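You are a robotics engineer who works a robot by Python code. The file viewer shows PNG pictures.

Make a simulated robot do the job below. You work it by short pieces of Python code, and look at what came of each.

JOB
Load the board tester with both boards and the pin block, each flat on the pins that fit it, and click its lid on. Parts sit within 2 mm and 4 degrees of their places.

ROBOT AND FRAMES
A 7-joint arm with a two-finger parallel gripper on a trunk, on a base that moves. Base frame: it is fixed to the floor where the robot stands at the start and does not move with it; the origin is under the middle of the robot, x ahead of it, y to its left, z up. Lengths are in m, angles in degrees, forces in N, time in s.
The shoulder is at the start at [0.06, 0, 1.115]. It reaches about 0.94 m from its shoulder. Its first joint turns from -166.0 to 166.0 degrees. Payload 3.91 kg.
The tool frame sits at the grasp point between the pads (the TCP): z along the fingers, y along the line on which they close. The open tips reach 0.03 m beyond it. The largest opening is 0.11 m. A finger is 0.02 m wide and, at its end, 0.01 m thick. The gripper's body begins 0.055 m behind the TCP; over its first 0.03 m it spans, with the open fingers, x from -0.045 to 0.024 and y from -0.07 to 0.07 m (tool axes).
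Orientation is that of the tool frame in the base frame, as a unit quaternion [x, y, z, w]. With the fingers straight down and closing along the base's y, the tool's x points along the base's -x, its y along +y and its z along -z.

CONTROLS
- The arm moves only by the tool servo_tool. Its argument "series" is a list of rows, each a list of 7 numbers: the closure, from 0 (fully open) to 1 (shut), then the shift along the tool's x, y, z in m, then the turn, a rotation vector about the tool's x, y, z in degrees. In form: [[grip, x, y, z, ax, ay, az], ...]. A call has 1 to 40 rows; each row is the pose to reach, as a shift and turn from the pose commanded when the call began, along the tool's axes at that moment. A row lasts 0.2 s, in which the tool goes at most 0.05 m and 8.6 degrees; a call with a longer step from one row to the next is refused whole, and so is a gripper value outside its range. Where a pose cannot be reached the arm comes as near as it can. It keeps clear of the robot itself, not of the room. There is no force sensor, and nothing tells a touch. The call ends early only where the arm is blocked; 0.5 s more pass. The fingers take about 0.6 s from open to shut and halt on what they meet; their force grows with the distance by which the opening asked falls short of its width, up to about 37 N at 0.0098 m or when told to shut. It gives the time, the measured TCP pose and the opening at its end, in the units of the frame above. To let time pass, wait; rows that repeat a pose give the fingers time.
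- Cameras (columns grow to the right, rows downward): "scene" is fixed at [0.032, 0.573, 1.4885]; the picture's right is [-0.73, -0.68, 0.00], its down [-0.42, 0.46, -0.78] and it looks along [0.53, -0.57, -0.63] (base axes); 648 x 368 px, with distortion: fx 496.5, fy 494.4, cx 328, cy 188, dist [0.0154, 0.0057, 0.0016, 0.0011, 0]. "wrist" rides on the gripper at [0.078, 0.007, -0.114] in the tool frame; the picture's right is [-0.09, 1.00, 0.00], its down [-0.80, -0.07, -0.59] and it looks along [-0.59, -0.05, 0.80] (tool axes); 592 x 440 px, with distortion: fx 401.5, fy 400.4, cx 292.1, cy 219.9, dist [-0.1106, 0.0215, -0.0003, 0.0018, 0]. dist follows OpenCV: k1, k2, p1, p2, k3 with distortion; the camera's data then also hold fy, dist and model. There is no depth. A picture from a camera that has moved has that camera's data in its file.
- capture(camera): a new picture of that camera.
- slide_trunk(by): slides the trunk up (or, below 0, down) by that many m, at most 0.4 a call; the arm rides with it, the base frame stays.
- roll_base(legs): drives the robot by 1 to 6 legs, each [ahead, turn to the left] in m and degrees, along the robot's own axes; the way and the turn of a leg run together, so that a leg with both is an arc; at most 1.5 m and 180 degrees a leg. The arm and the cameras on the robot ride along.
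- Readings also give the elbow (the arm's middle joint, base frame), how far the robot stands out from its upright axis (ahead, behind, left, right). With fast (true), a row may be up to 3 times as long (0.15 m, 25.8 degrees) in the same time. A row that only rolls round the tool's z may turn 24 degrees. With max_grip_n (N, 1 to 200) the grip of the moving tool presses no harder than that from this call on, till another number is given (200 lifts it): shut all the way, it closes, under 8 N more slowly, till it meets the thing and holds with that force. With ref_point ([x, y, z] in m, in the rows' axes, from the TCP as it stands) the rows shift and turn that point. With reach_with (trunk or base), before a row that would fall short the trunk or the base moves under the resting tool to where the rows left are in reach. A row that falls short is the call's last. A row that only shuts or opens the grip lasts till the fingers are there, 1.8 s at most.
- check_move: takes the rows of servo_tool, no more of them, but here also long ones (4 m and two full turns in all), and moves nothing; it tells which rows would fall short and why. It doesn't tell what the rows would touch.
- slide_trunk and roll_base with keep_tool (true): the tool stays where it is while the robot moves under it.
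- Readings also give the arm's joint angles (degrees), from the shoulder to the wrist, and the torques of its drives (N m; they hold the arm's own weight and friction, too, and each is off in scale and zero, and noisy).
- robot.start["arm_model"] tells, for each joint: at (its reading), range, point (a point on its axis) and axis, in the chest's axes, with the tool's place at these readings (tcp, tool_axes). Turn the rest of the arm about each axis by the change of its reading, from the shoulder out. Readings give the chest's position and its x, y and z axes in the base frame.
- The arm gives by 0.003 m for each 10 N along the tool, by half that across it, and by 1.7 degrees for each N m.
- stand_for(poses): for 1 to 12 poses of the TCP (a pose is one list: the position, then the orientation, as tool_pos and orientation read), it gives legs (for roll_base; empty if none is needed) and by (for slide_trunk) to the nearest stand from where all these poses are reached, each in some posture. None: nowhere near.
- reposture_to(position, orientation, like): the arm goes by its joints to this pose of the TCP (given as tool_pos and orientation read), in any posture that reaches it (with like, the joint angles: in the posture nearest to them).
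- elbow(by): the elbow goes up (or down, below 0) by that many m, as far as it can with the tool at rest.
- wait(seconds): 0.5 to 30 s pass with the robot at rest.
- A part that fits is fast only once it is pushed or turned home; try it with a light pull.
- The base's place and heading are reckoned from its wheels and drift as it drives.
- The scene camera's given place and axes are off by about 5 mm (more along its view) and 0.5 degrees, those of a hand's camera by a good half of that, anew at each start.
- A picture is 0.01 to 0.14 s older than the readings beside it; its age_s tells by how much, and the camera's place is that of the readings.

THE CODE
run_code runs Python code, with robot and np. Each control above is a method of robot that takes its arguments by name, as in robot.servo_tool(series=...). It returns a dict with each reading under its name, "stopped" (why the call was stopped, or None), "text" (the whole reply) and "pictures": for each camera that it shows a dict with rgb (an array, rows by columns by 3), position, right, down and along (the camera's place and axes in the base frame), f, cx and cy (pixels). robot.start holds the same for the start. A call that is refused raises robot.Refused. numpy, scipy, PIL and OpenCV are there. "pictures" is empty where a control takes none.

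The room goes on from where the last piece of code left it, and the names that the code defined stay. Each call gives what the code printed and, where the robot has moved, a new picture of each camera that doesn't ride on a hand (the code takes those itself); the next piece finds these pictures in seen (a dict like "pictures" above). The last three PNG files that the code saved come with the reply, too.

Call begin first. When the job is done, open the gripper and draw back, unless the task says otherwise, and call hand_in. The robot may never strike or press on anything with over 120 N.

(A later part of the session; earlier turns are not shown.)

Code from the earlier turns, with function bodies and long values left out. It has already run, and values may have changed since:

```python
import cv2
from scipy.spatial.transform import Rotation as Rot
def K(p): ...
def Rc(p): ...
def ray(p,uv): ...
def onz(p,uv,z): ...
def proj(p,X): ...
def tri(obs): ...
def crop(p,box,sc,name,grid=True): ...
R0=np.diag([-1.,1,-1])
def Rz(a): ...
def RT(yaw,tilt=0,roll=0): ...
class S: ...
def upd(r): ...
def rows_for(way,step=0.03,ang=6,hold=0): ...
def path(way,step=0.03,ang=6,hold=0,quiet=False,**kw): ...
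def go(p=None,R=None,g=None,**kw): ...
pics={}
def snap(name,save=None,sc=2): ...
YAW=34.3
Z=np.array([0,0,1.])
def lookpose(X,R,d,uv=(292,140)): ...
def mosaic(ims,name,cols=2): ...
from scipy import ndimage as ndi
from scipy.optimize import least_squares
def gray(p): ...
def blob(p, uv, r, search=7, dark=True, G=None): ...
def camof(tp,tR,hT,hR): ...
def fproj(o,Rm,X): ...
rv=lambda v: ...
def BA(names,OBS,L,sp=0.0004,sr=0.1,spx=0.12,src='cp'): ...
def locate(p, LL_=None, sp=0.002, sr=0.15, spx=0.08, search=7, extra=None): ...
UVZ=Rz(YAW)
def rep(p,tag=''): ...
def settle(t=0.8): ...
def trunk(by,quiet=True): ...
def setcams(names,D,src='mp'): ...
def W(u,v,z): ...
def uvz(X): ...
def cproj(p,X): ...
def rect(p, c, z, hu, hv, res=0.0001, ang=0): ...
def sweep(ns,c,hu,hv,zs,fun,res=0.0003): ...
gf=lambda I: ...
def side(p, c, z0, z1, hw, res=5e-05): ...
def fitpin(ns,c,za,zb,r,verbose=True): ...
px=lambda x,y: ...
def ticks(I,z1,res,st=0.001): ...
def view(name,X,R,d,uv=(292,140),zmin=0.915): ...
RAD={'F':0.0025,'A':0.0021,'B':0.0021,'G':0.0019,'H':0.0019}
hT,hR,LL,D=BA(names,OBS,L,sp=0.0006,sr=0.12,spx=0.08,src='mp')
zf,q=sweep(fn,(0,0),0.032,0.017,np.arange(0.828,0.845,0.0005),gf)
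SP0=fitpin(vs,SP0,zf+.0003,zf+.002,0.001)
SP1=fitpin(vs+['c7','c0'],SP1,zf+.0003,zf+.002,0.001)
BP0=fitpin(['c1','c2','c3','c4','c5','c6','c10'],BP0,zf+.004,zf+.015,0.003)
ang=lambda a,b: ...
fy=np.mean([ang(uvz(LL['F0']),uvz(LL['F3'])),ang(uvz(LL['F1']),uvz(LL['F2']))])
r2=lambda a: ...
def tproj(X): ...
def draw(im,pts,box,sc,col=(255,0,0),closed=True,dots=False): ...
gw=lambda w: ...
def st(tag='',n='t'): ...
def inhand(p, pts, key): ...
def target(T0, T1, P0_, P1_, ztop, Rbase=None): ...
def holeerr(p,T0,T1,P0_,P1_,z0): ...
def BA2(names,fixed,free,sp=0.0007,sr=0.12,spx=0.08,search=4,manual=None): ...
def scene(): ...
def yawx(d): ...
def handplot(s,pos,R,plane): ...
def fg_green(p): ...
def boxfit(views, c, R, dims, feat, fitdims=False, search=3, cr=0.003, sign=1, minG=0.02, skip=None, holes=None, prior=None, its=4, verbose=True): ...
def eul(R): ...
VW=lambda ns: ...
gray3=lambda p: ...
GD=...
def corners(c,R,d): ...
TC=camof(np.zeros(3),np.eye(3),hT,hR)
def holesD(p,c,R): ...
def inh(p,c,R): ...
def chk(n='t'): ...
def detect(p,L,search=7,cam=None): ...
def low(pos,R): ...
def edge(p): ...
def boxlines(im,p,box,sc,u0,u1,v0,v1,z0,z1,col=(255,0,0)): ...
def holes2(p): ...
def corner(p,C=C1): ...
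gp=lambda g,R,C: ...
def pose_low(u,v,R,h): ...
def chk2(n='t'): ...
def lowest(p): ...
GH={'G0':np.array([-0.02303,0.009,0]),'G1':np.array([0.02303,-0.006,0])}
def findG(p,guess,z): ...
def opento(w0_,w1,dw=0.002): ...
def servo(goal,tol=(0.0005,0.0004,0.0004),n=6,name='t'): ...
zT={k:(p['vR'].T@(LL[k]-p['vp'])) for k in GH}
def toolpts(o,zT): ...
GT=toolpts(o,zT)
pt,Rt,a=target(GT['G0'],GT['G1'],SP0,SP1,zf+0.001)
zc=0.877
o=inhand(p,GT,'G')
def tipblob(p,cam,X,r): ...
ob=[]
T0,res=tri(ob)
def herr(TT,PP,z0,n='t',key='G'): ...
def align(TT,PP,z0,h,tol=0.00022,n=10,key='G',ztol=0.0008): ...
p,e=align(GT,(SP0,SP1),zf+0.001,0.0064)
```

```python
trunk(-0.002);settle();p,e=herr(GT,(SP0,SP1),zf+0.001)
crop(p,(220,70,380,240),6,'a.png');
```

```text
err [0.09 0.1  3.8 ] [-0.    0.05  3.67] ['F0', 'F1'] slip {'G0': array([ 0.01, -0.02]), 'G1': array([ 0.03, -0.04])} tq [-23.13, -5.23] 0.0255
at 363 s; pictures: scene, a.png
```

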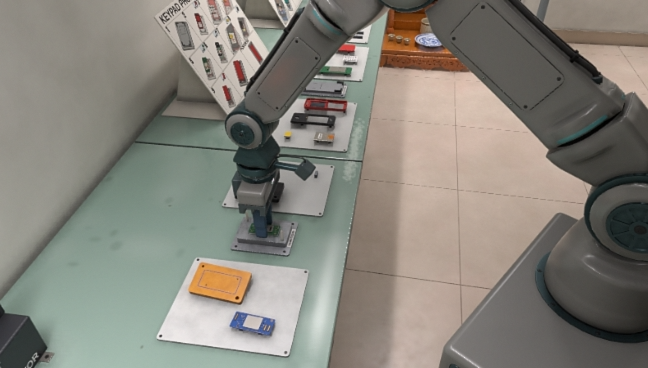

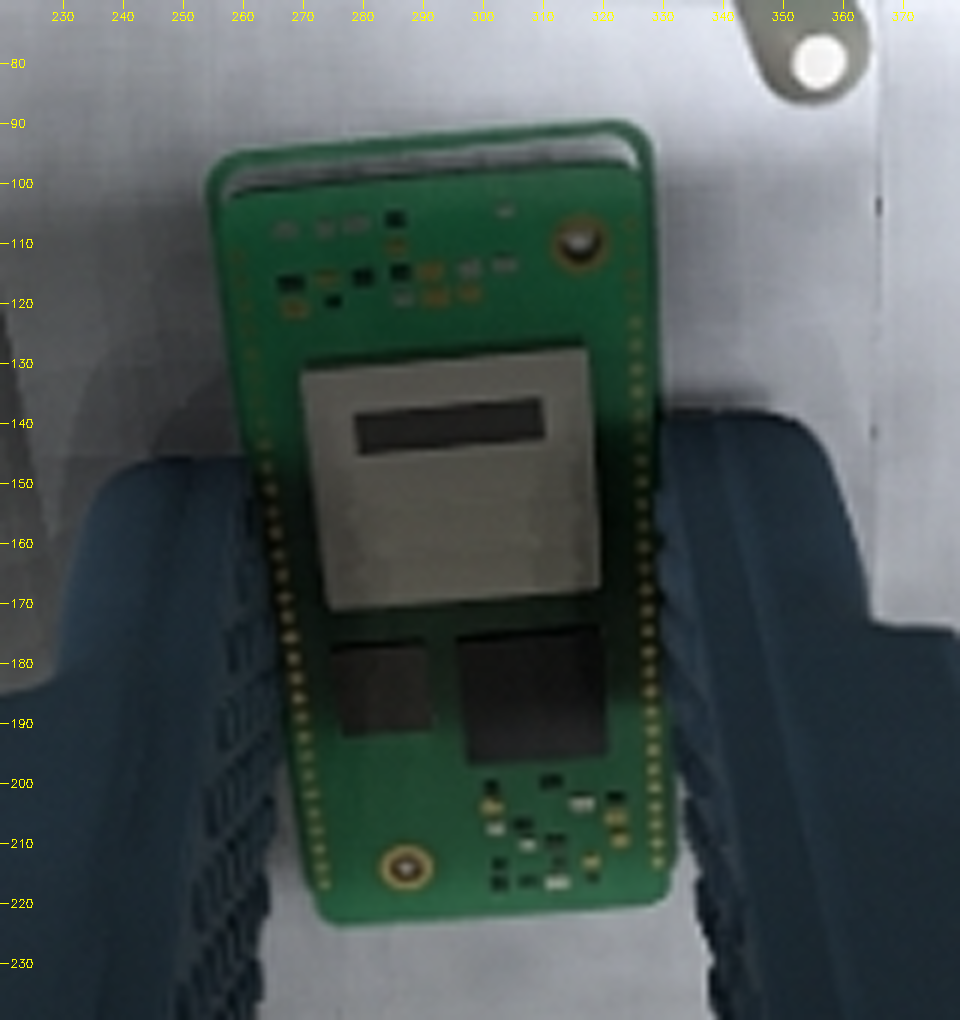

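```python
trunk(-0.002);settle();p,e=herr(GT,(SP0,SP1),zf+0.001)
a=crop(p,(220,70,380,240),5,None)
if e[:,2].max()<0.0023 and np.abs(e[:,:2]).max()<0.0006:
    opento(0.024,0.034);settle(1);p=st()
mosaic([a,crop(p,(220,70,380,240),5,None)],'a.png')
```

```text
err [0.11 0.15 1.71] [0.02 0.1  1.57] ['F0', 'F1'] slip {'G0': array([0.06, 0.01]), 'G1': array([0.01, 0.01])} tq [-22.7, -5.25] 0.0255
 cmd [ -0.8   -1.12 865.85] vis [  0.06  -0.58 866.54] read [ -0.   -1.3 866. ] rot [ 0.02  0.   -0.1 ] ['F0', 'F1'] 0.005 0.0345 [-22.78, -5.31]
at 369 s; pictures: scene, a.png
```

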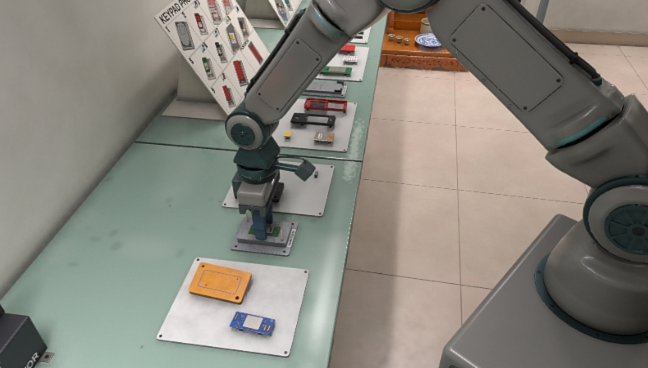

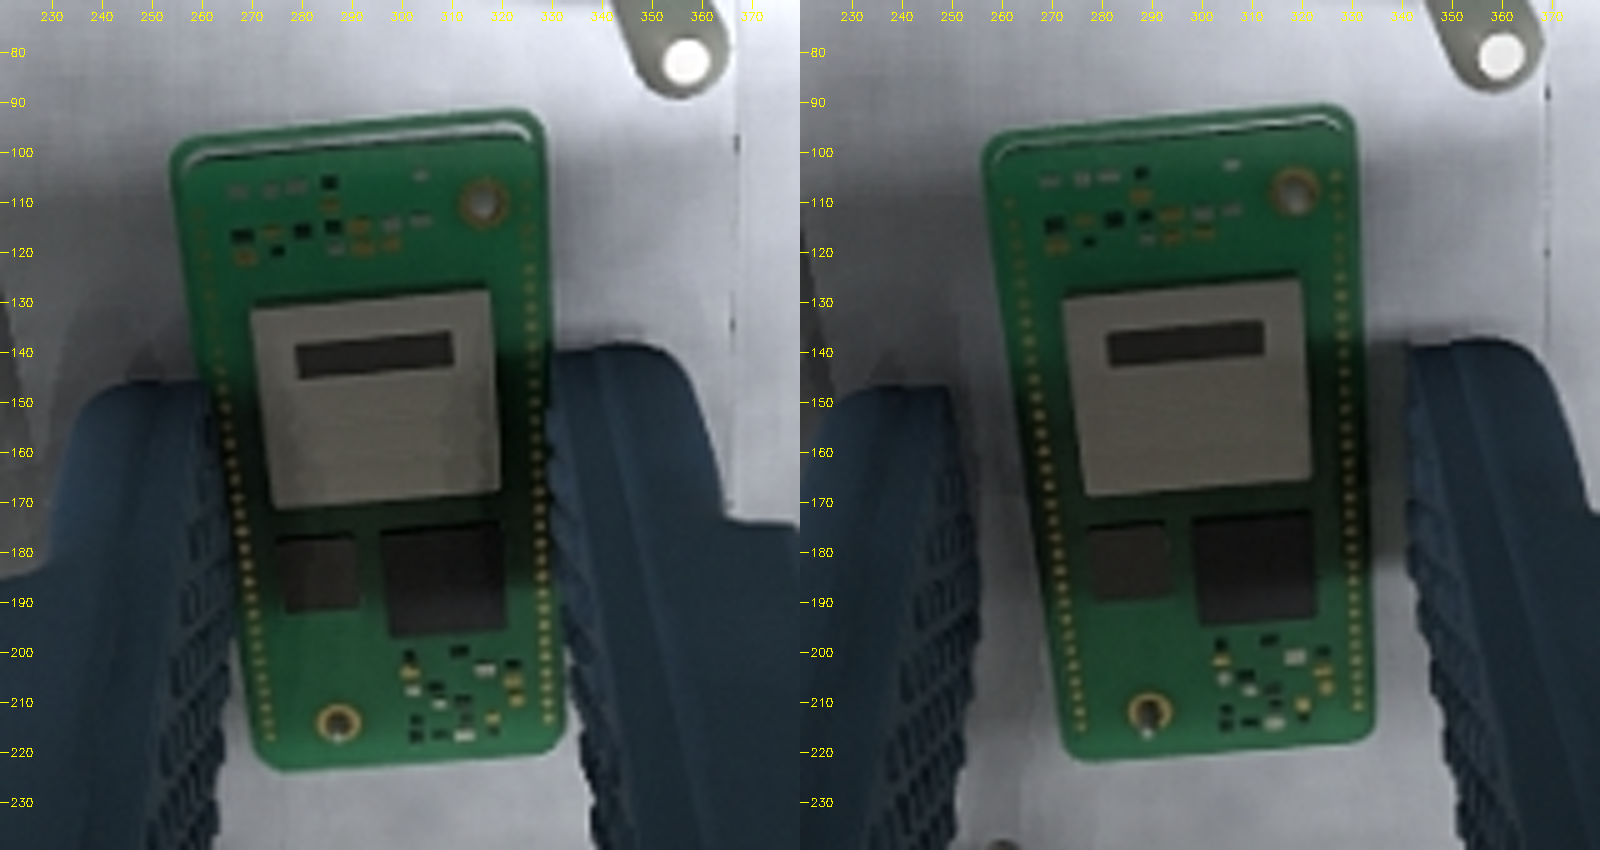

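```python
go(S.cp+Z*0.05,step=0.008,quiet=True);go(g=0,hold=2,quiet=True)
qn=[]
for i,(dy,t,d,uv) in enumerate([(0,-30,0.22,(292,130)),(50,-25,0.22,(292,130)),(-50,-25,0.22,(292,130))]):
    p=view('q%d'%i,W(0,0,zf),RT(YAW+dy,t),d,uv);locate(p);qn.append('q%d'%i)
cgf=W(*((SP0+SP1)/2-r2(fy)@[0,0.0015]),zf+0.001)
c,R,_=boxfit(VW(qn),cgf,Rz(YAW+fy),GD,gray3,search=1.5,verbose=True);print(uvz(c)*1e3,eul(R),zf)
zs,q=sweep(qn,(-0.012,0),0.003,0.008,np.arange(0.836,0.843,0.00025),lambda I:I.sum(2),res=0.0002);print('shield top above fixture',zs-zf,q,'(on tray',0.82681-0.8236,')')
mosaic([crop(pics[n],(215,60,375,200),3.5,None,False) for n in qn],'b.png',3)
kn=[]
TB=W(0.02,0.16,0.835)
for i,(dy,t,d,uv,X) in enumerate([(0,0,0.33,(292,140),W(0,0.16,0.83)),(0,-25,0.25,(292,130),W(0.04,0.135,0.84)),(40,-15,0.25,(292,130),W(0.04,0.135,0.84)),(-40,-15,0.25,(292,130),W(0.04,0.135,0.84)),(0,0,0.24,(292,120),W(0.05,0.135,0.84)),(0,15,0.27,(292,110),W(0.04,0.135,0.84)),(-75,-5,0.25,(292,110),W(0.04,0.135,0.84)),(0,-25,0.25,(292,130),W(-0.03,0.19,0.833)),(35,-10,0.26,(292,110),W(-0.03,0.19,0.833)),(-35,-10,0.26,(292,110),W(-0.03,0.19,0.833))]):
    R=RT(YAW+dy,t)
    c=robot.check_move(series=rows_for([(lookpose(X,R,d,uv),R,0)]))['text']
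    if 'every row' not in c: print(i,c);continue
    p=view('k%d'%(i+2),X,R,d,uv,zmin=0.92);locate(p,search=5);kn.append('k%d'%(i+2))
mosaic([pics[n]['rgb'][:290] for n in kn],'a.png',3)
```

```text
n 220 med 0.227 dims [56.01 26.07  1.  ]
[  0.2417   0.079  836.613 ] [-0.38  0.16 -0.34] 0.8356254905292702
shield top above fixture 0.003203025486035349 0.986810353370003 (on tray 0.003210000000000046 )
at 409 s; pictures: scene, b.png, a.png
```

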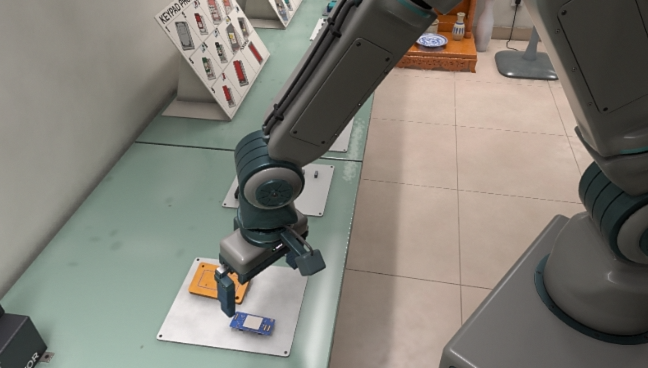

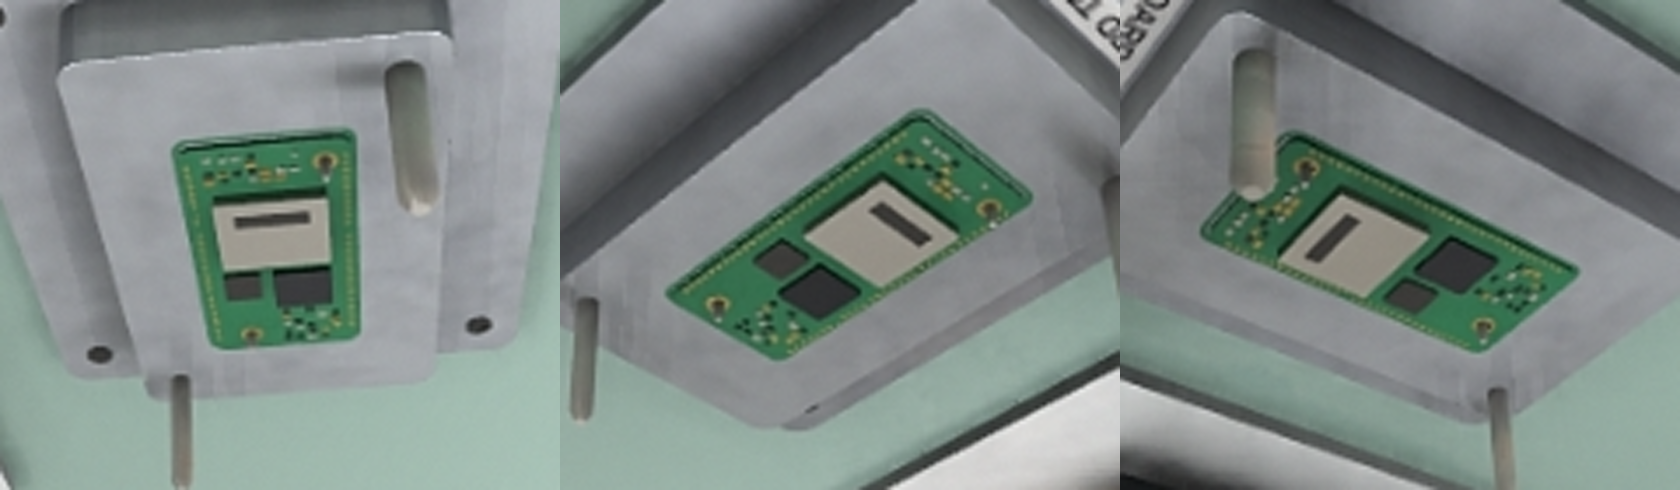

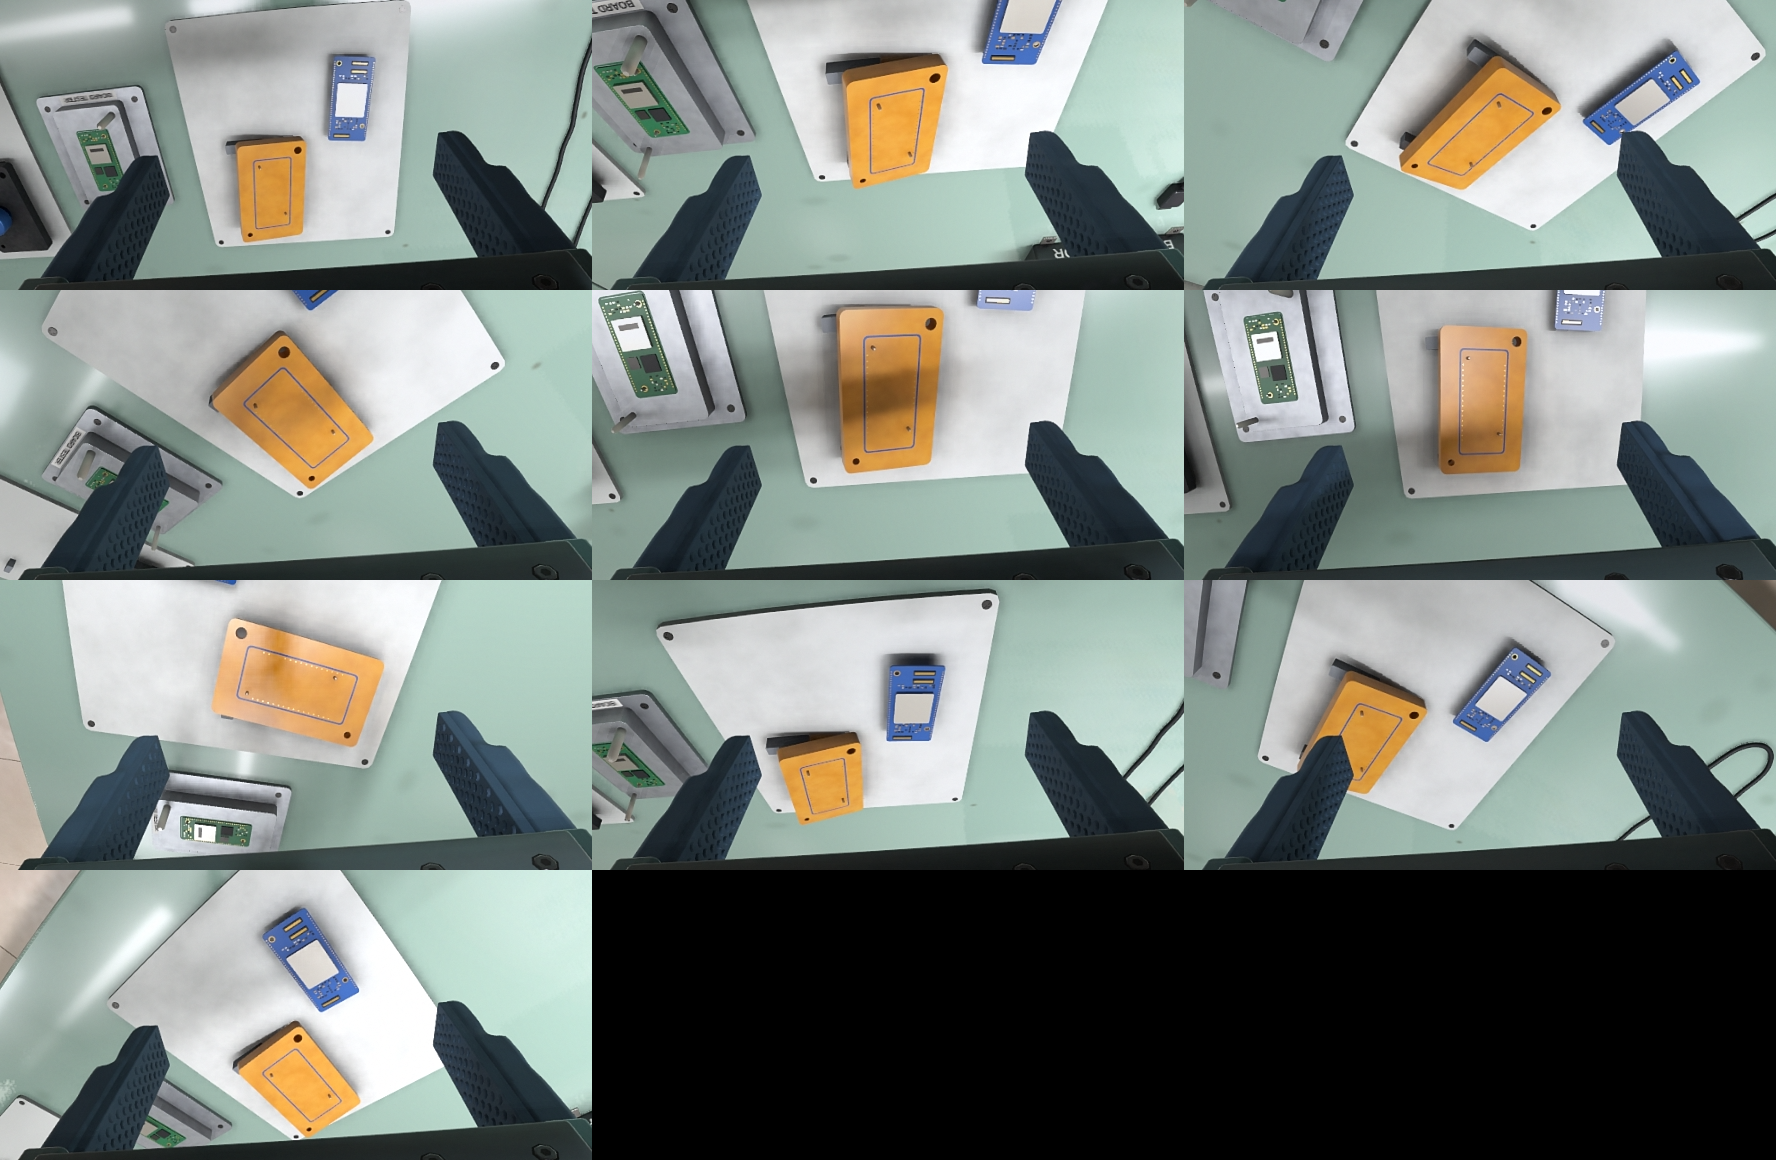

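```python
RAD.update(K=0.0033,J=0.0023)
k2=pics['k2']['cam'];k6=pics['k6']['cam'];k9=pics['k9']['cam']
fr={'B1':LL['B1'],'B2':onz(k9,(668-592,636-580),0.8237)[0],'B3':onz(k9,(987-592,604-580),0.8237)[0]}
fr['K0'],r_=tri([(k6,(931-592,324-290)),(pics['k3']['cam'],(935-592,78)),(pics['k8']['cam'],(241,633-580))]);print(r_)
fr['J1'],r_=tri([(k6,(856-592,461.5-290)),(pics['k3']['cam'],(863-592,181)),(pics['k8']['cam'],(347,735-580))]);print(r_)
fr['H0'],r_=tri([(k9,(897-592,673.5-580)),(pics['k11']['cam'],(271.5,940-870)),(pics['k10']['cam'],(1515-1184,657-580))]);print(r_)
fr['H1'],r_=tri([(k9,(933-592,730-580)),(pics['k11']['cam'],(345,980-870)),(pics['k3']['cam'],(1036-592,45))]);print(r_)
fx={k:v for k,v in LL.items() if k!='B1'}
new=BA2(kn+['k1','c8','c9','c10','c11','o2'],fx,fr,search=4)
print(np.linalg.norm(new['K0']-new['J1']),np.linalg.norm(new['H0']-new['H1']))
kc=uvz((new['K0']+new['J1'])/2)
mosaic([rect(pics[n],kc,kc[2],0.06,0.045,0.00022) for n in kn[:7]+['k1']],'a.png',4)
```

```text
[array([-0.37, -0.27]), array([-0.26,  0.51]), array([-0.02, -0.67])]
[array([0.01, 0.04]), array([-0.24,  0.2 ]), array([-0.07, -0.35])]
[array([0.3 , 0.65]), array([-0.05, -0.53]), array([-0.4 , -0.38])]
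[array([-4.01, -0.56]), array([ 1.31, -0.89]), array([3.4 , 0.86])]
k2 ['F0', 'F1', 'F3', 'B0', 'B1', 'B2', 'K0', 'J1', 'H0', 'H1'] 0.052
k3 ['F1', 'F2', 'B0', 'K0', 'J1', 'H1'] 0.032
k4 ['F2', 'B0', 'B1', 'K0', 'J1'] 0.028
k5 ['F0', 'F1', 'F2', 'B0', 'K0', 'J1'] 0.236
k6 ['F2', 'B0', 'K0', 'J1'] 0.013
k7 ['F0', 'F2', 'A1', 'B0', 'K0', 'J1', 'H1'] 0.047
k8 ['F2', 'B0', 'B2', 'K0', 'J1'] 0.011
k9 ['F1', 'B0', 'B1', 'B3', 'K0', 'J1', 'H0', 'H1'] 0.033
k10 ['F2', 'B0', 'B1', 'B3', 'K0', 'H0', 'H1'] 0.036
k11 ['F2', 'B0', 'B2', 'K0', 'J1', 'H0', 'H1'] 0.027
k1 ['F2', 'B0', 'K0', 'J1', 'H1'] 0.042
c8 ['F0', 'F1', 'F2', 'F3', 'A1', 'B0', 'K0'] 0.028
c9 ['F0', 'F1', 'F2', 'F3', 'A0', 'A1', 'B0'] 0.041
c10 ['F0', 'F1', 'F2', 'F3', 'A1', 'B0', 'K0'] 0.045
c11 ['F0', 'F1', 'F2', 'F3', 'A0', 'A1', 'B0', 'B1', 'K0', 'J1'] 0.045
o2 ['F0', 'F1', 'F2', 'F3', 'A0', 'A1', 'B0', 'B1', 'K0', 'J1'] 0.028
B1 [105.99 243.67 823.9 ]
B2 [-93.66  81.83 824.01]
B3 [-92.5  245.13 824.13]
K0 [  5.68 163.87 835.24]
J1 [ 78.9  115.27 848.14]
H0 [-60.63 198.93 833.81]
H1 [-10.43 215.71 833.7 ]
0.08881927710033927 0.05292550640925847
at 409 s; pictures: a.png
```

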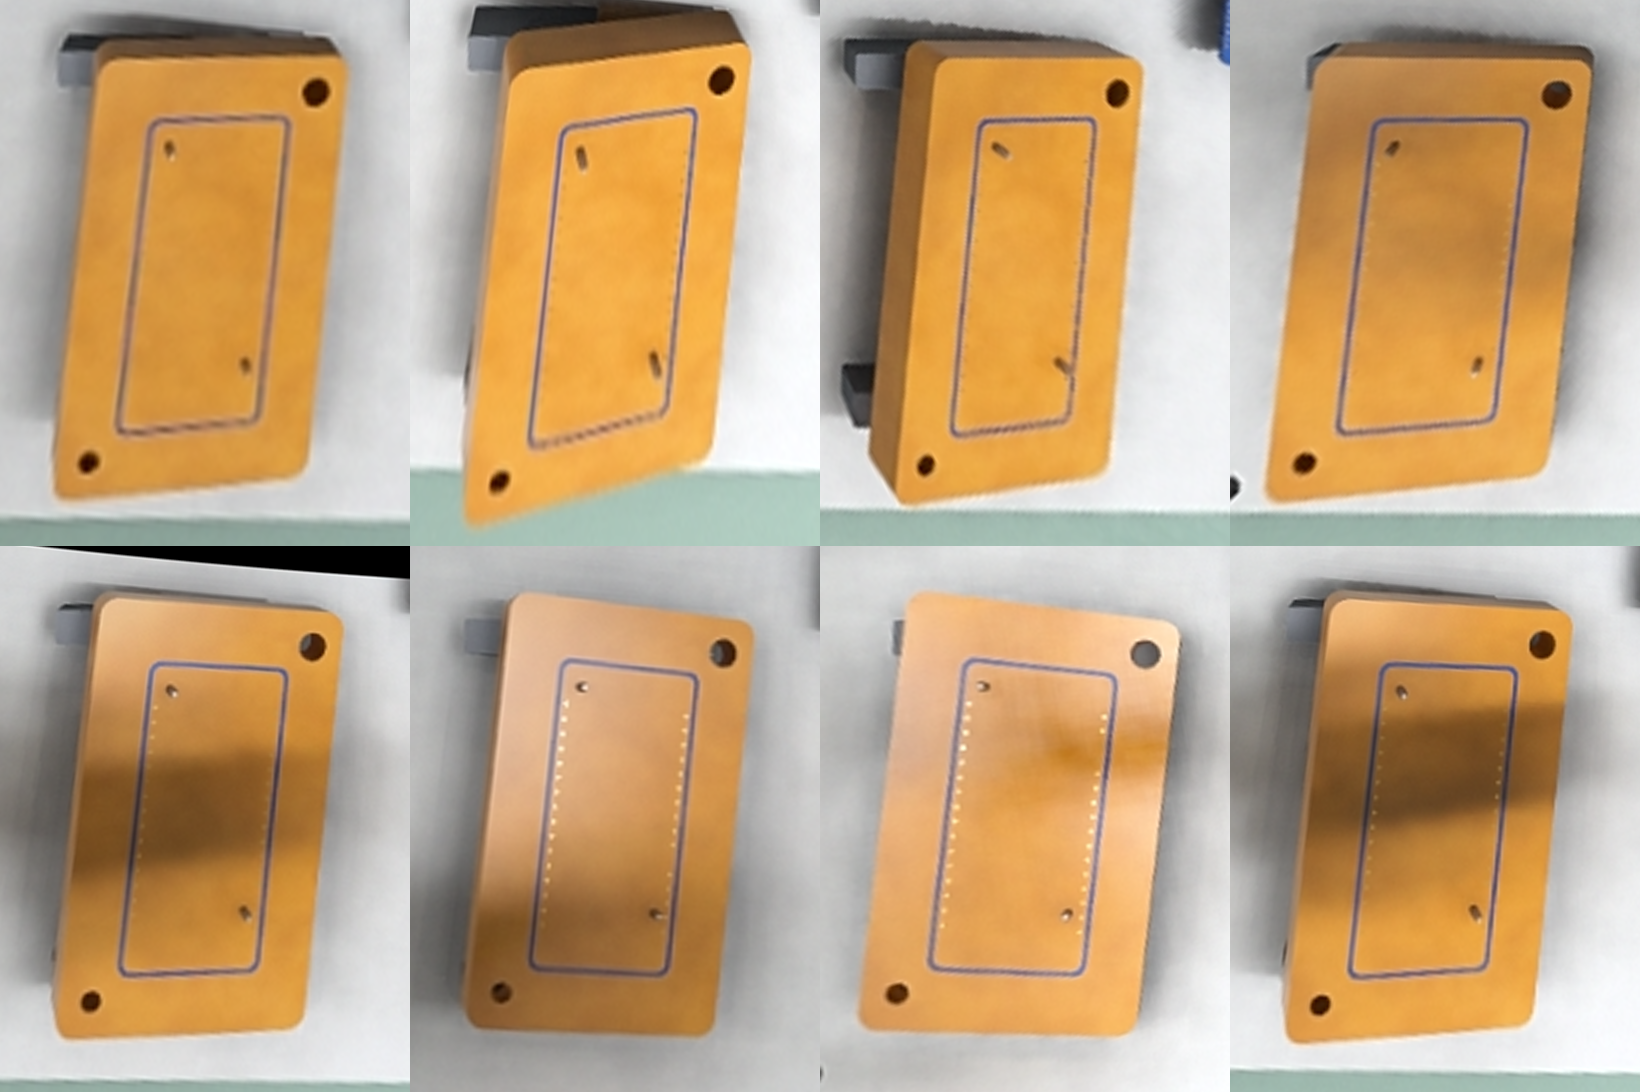

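```python
LL.update({k:new[k] for k in('B1','B2','B3')});NB=new
KH={'K0':np.array([-0.0391,0.021,0]),'J1':np.array([0.0391,-0.021,0])}
def rectP(p,c,R,hu,hv,res,z=0,cam=None):
    a=np.arange(-hu,hu+1e-9,res);b=np.arange(-hv,hv+1e-9,res);A,B=np.meshgrid(a,b,indexing='ij')
    X=c+A[...,None]*R[:,0]+B[...,None]*R[:,1]+z*R[:,2];cam=cam or p['cam']
    m=fproj(cam['position'],Rc(cam),X).reshape(A.shape+(2,)).astype(np.float32)
    return cv2.remap(p['rgb'],m[...,0],m[...,1],cv2.INTER_CUBIC)
def frame2(X0,X1,H0,H1,phi):
    e=(X1-X0)/np.linalg.norm(X1-X0);s=np.cross(Z,e);s/=np.linalg.norm(s);A=np.c_[e,s,np.cross(e,s)]
    R=A@rv([np.radians(phi),0,0])@Rz(-ang(H0,H1));return (X0+X1)/2-R@(H0+H1)/2,R
kv=['k3','k4','k6','k7','k8','k1','k9','k11','k2']
def score(ns,c,R):
    I=[rectP(pics[n],c,R,0.036,0.019,0.0003).astype(float) for n in ns]
    I=[i[...,2]/(i[...,0]+20) for i in I];I=[i-ndi.gaussian_filter(i,6) for i in I];I=[(i-i.mean())/i.std() for i in I];return np.mean(I,0).var()
ph=np.arange(-25,25,0.5);sc=[score(kv,*frame2(NB['K0'],NB['J1'],*KH.values(),x)) for x in ph]
k=np.argmax(sc);q=np.polyfit(ph[k-2:k+3],sc[k-2:k+3],2);phi=-q[1]/2/q[0]
ck,Rk=frame2(NB['K0'],NB['J1'],*KH.values(),phi);print(phi,max(sc),uvz(ck)*1e3,eul(Rk))
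mosaic([rectP(pics[n],ck,Rk,0.06,0.04,0.0002) for n in kv[:8]],'a.png',4)
mosaic([crop(pics['k3'],(220,40,370,200),5,None),crop(pics['k4'],(205,30,390,200),5,None)],'b.png')
```

```text
-12.708877319245332 0.8882882440613771 [ 42.2872 139.5697 841.6905] [ -6.07  -1.43 -15.1 ]
at 409 s; pictures: a.png, b.png
```

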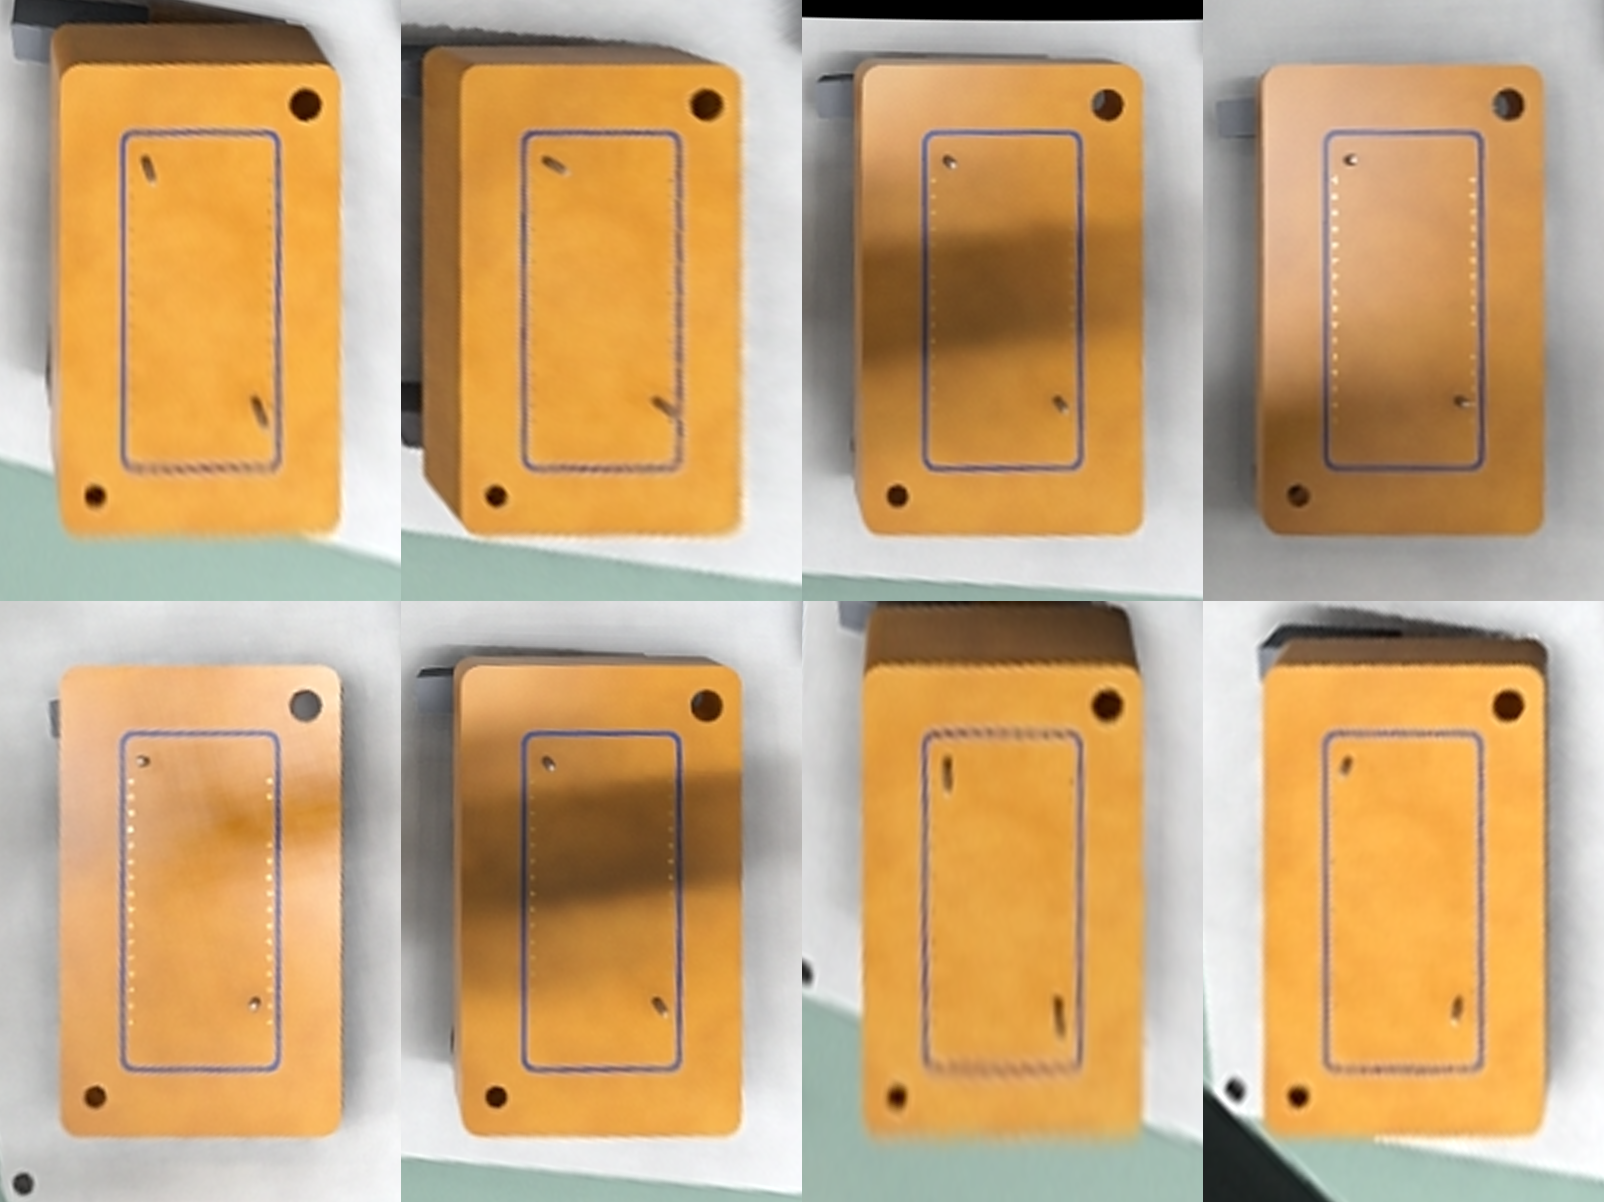

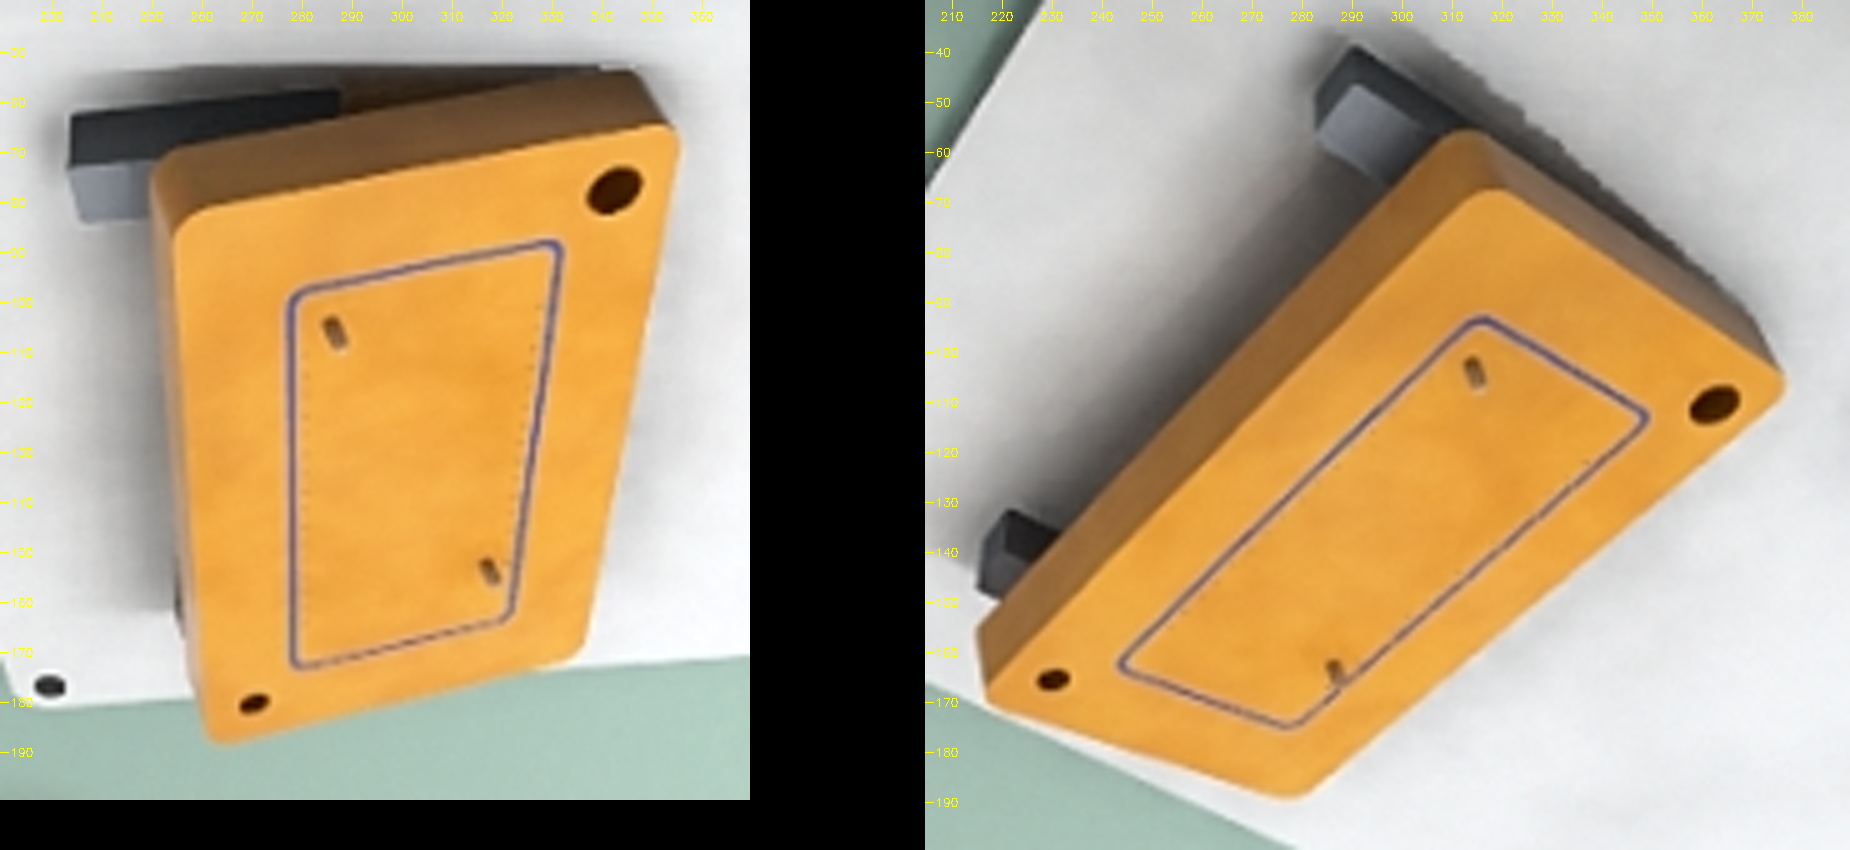

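```python
fblue=lambda p:p['rgb'][...,2].astype(float)/(p['rgb'][...,0].astype(float)+20)
def linefit(views,c,R,par,holes,HH,fitpar=False,search=3,its=3,prior=0.01):
    # printed rectangle par=(u0,u1,v0,v1) in the part's top plane, plus holes
    F=[ndi.spline_filter(fblue(p)) for _,p in views];par=np.array(par,float)
    def pts(a):
        P=[];T=[]
        for v in a[2:]:
            for u in np.linspace(a[0]+.004,a[1]-.004,30):P.append([u,v,0]);T.append([1,0,0])
        for u in a[:2]:
            for v in np.linspace(a[2]+.004,a[3]-.004,14):P.append([u,v,0]);T.append([0,1,0])
        return np.array(P),np.array(T,float)
    for it in range(its):
        P,T=pts(par);M=[]
        for (cam,p),Fi in zip(views,F):
            o,Rm=cam['position'],Rc(cam);X=c+P@R.T;q=fproj(o,Rm,X);t=fproj(o,Rm,X+T@R.T*1e-4)-q;n=np.c_[t[:,1],-t[:,0]];n/=np.linalg.norm(n,axis=1,keepdims=True)
            ss=np.arange(-search-2,search+2.01,0.1);Q=q[:,None]+ss[None,:,None]*n[:,None]
            pr=ndi.gaussian_filter1d(ndi.map_coordinates(Fi,[Q[...,1],Q[...,0]],order=3,prefilter=False,mode='nearest'),7,axis=1)
            k=pr.argmax(1);ok=(pr.max(1)-np.maximum(pr[:,0],pr[:,-1])>0.08)&(np.abs(ss[k])<search)&(q[:,1]<268)&(q[:,1]>3)
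            M.append((o,Rm,ok,q+ss[k][:,None]*n,n))
        def f(x):
            P,_=pts(par+x[6:]*fitpar);R2=rv(x[3:6])@R;res=[]
            for (o,Rm,ok,q,n),h in zip(M,holes):
                res.append(((fproj(o,Rm,c+x[:3]+P@R2.T)-q)*n).sum(1)[ok])
                for k in h: res.append(4*(fproj(o,Rm,c+x[:3]+R2@HH[k])[0]-h[k]))
            return np.r_[np.concatenate(res),x*prior]
        s=least_squares(f,np.zeros(10),x_scale=0.001,loss='cauchy',f_scale=0.25)
        c=c+s.x[:3];R=rv(s.x[3:6])@R;par=par+s.x[6:]*fitpar
    print('n',len(s.fun),'med',round(np.median(np.abs(s.fun)),3),np.round(par*1e3,2))
    return c,R,par
hs=[detect(pics[n],{k:NB[k] for k in KH},3,pics[n]['cam']) for n in kv]
ck,Rk,KP=linefit(VW(kv),ck,Rk,(-.0336,.0336,-.0154,.0154),hs,KH,True);print(uvz(ck)*1e3,eul(Rk))
forg=lambda p:(p['rgb'][...,0].astype(float)-p['rgb'][...,2])/(p['rgb'][...,0].astype(float)+p['rgb'][...,2]+20)
ims=[]
for n,box in(('k4',(205,30,390,200)),('k3',(220,40,370,200))):
    box=np.array(box);im=crop(pics[n],box,5,None);C=corners(ck,Rk,(0.094,0.056,0.010))
    draw(im,cproj(pics[n],C[:4]),box,5);draw(im,cproj(pics[n],C[4:]),box,5,(0,0,255));ims.append(im)
mosaic(ims,'a.png');print(uvz(C)*1e3)
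RK=Rk@R0;PK=ck+Rk[:,2]*(0.0306-0.0062)
print(robot.check_move(series=rows_for([(PK+Rk[:,2]*0.04,RK,0),(PK,RK,0)]))['text'])
LL.update({k:ck+Rk@KH[k] for k in KH});LL['H0']=NB['H0'];LL['H1']=NB['H1']
go(PK+Rk[:,2]*0.04,RK,g=gw(0.066),quiet=True);settle();p=st()
go(PK+Rk[:,2]*0.012-(p['vp']-p['cp']),step=0.008,quiet=True);settle();p=st();print(uvz(PK+Rk[:,2]*0.012)*1e3)
crop(p,(0,0,592,300),2,'b.png');
```

```text
n 838 med 0.099 [-33.56  33.64 -15.52  15.53]
[ 42.2589 139.5865 841.7453] [ -6.06  -1.47 -15.11]
[[ -7.5027 117.6849 847.8366]
 [ -1.4236 171.4081 833.2467]
 [ 92.0205 161.4881 835.6541]
 [ 85.9414 107.7649 850.2439]
 [ -7.5319 115.0672 838.1853]
 [ -1.4528 168.7904 823.5955]
 [ 91.9913 158.8704 826.0028]
 [ 85.9122 105.1472 840.5927]]
every row is in reach
 cmd [ 42.45 156.44 903.9 ] vis [ 43.39 159.83 905.42] read [ 43.  159.9 904.9] rot [-0.04  0.13  0.  ] ['F2', 'A1', 'B0', 'K0', 'J1'] 0.076 0.0665 [-22.4, -5.96]
 cmd [ 41.42 145.73 875.35] vis [ 42.21 147.18 875.89] read [ 42.9 146.3 876.3] rot [-0.03  0.11  0.03] ['F2', 'B0', 'K0', 'J1'] 0.017 0.0665 [-23.33, -5.33]
[ 42.3654 149.115  876.8759]
at 414 s; pictures: scene, a.png, b.png
```

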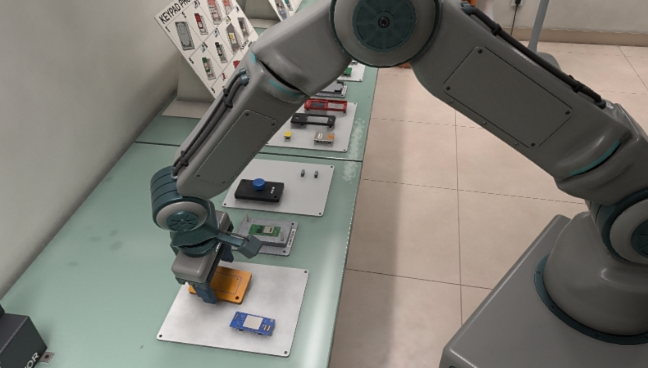

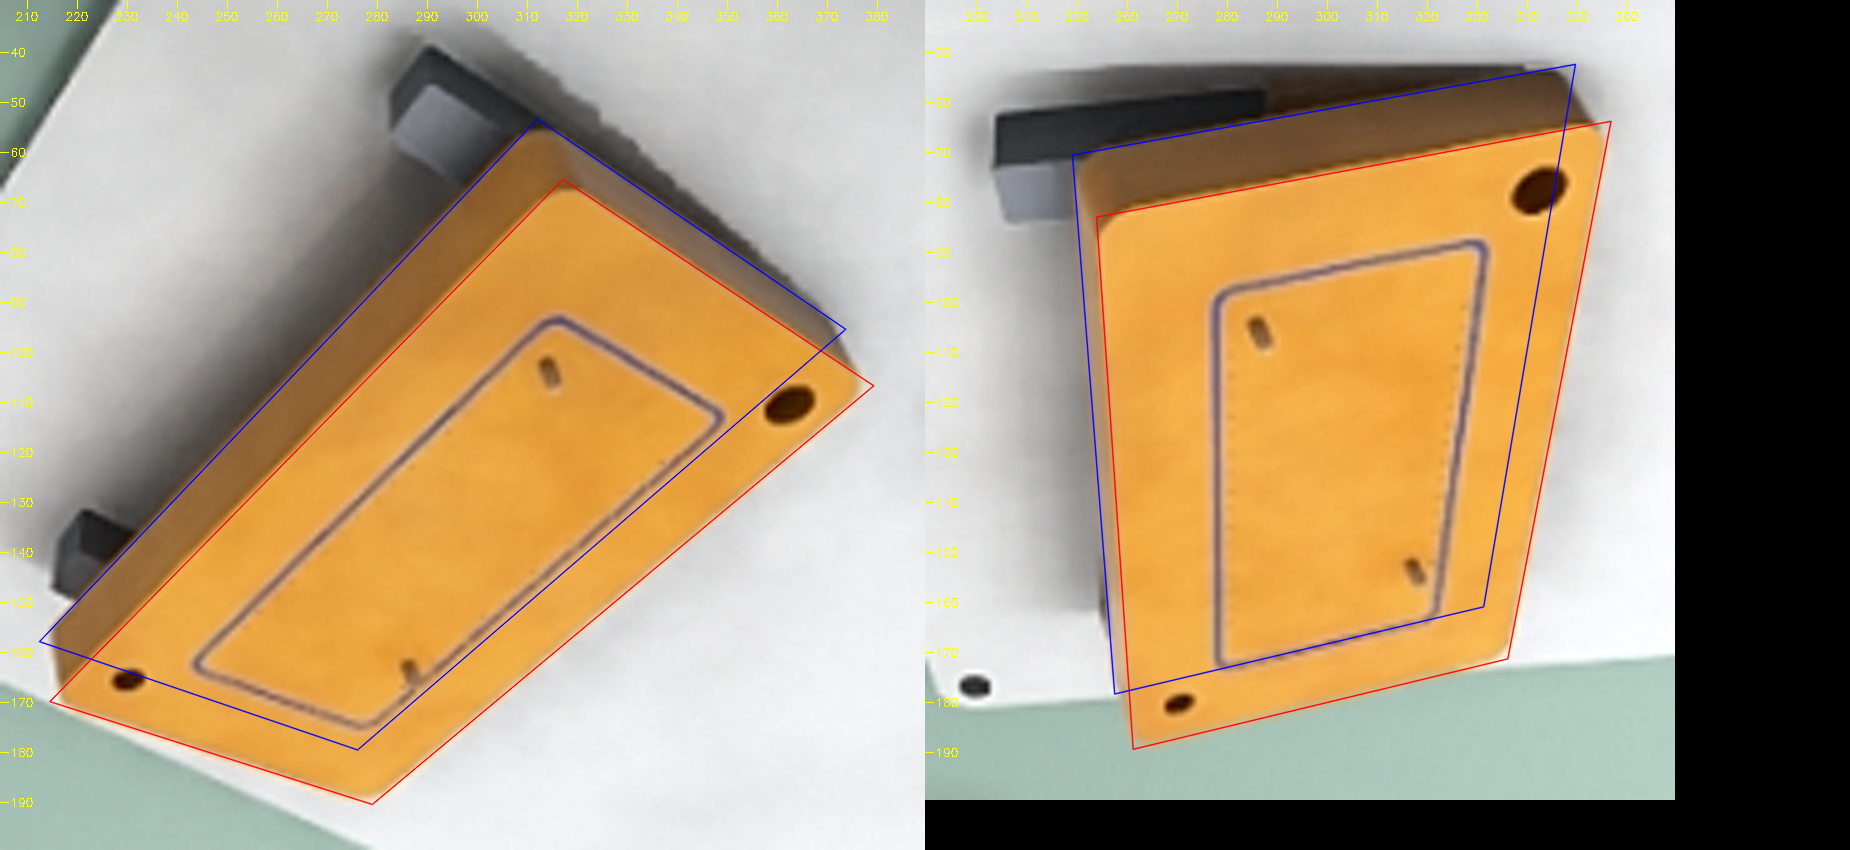

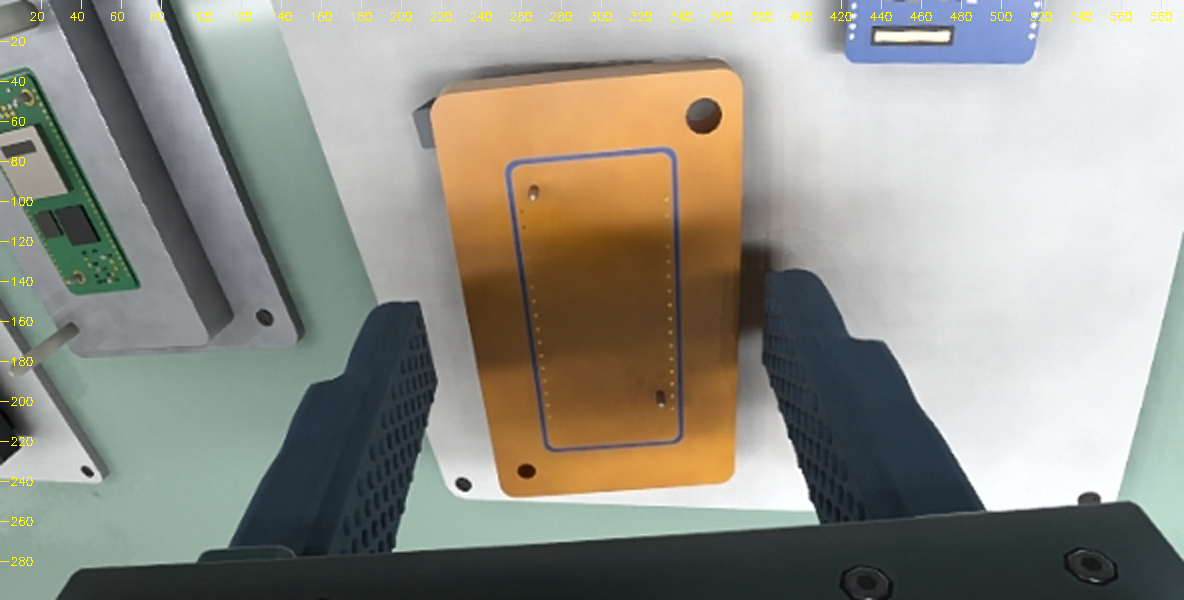

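```python
go(PK+Rk[:,2]*0.002-(p['vp']-p['cp']),step=0.004,quiet=True);settle()
p=servo(PK,(0.001,0.0006,0.0006),name='r0');print(uvz(PK)*1e3)
ch=p['vR'].T@(ck-p['vp']);Rh=p['vR'].T@Rk
for k in KH: LL.pop(k)
def inK(p,c,R):
    h=detect(p,{k:c+R@KH[k] for k in KH},4,TC)
    c,R,_=linefit([(TC,p)],c,R,KP,[h],KH);print('  in hand',np.round(c*1e3,2),np.round(Rot.from_matrix(R@R0).as_rotvec(degrees=True),2),list(h));return c,R
inK(p,ch,Rh)
go(g=gw(0.060),hold=2,quiet=True,max_grip_n=8);settle(0.5)
go(g=1,hold=3,quiet=True,max_grip_n=8);settle(0.5)
go(g=1,hold=2,quiet=True,max_grip_n=15);settle(0.8)
p=st();ch,Rh=inK(p,ch,Rh)
go(S.cp+Z*0.008,step=0.003,quiet=True);settle(1.5);p=st();ch,Rh=inK(p,ch,Rh)
crop(p,(0,0,592,300),2,'b.png');
```

```text
cmd [ 41.54 145.05 866.69] vis [ 41.84 146.96 867.65] read [ 41.8 146.6 867.8] rot [-0.04  0.16  0.03] ['F2', 'A1', 'B0', 'K0', 'J1'] 0.06 0.0665 [-23.42, -5.24]
 cmd [ 41.99 144.16 864.57] vis [ 42.3  145.07 865.38] read [ 42.7 145.7 865.5] rot [-0.07  0.12  0.03] ['F2', 'A1', 'B0', 'K0', 'J1'] 0.063 0.0665 [-23.48, -5.22]
 cmd [ 42.02 144.98 864.49] vis [ 42.28 146.17 865.36] read [ 43.2 145.6 866.6] rot [0.   0.15 0.05] ['F2', 'B0', 'K0', 'J1'] 0.058 0.0665 [-23.53, -5.48]
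[ 42.3303 145.9737 865.2944]
n 102 med 0.006 [-33.56  33.64 -15.52  15.53]
  in hand [-0.08 -0.16 24.4 ] [0.19 0.05 0.06] ['K0', 'J1']
 cmd [ 42.02 144.98 864.49] vis [ 43.11 145.82 865.16] read [ 43.6 146.3 864.2] rot [-0.08  0.09  0.09] ['F2', 'B0'] 0.012 0.0556 [-23.74, -5.4]
n 102 med 0.003 [-33.56  33.64 -15.52  15.53]
  in hand [ 0.31 -0.23 24.  ] [-0.04  0.05  0.05] ['K0', 'J1']
 cmd [ 42.02 144.98 872.49] vis [ 42.71 146.57 873.54] read [ 43.6 146.5 874.2] rot [-0.09  0.15  0.02] ['F2', 'A1', 'B0'] 0.017 0.0556 [-23.55, -5.52]
n 102 med 0.002 [-33.56  33.64 -15.52  15.53]
  in hand [ 0.3  -0.23 24.01] [-0.03  0.06  0.06] ['K0', 'J1']
at 426 s; pictures: scene, b.png
```

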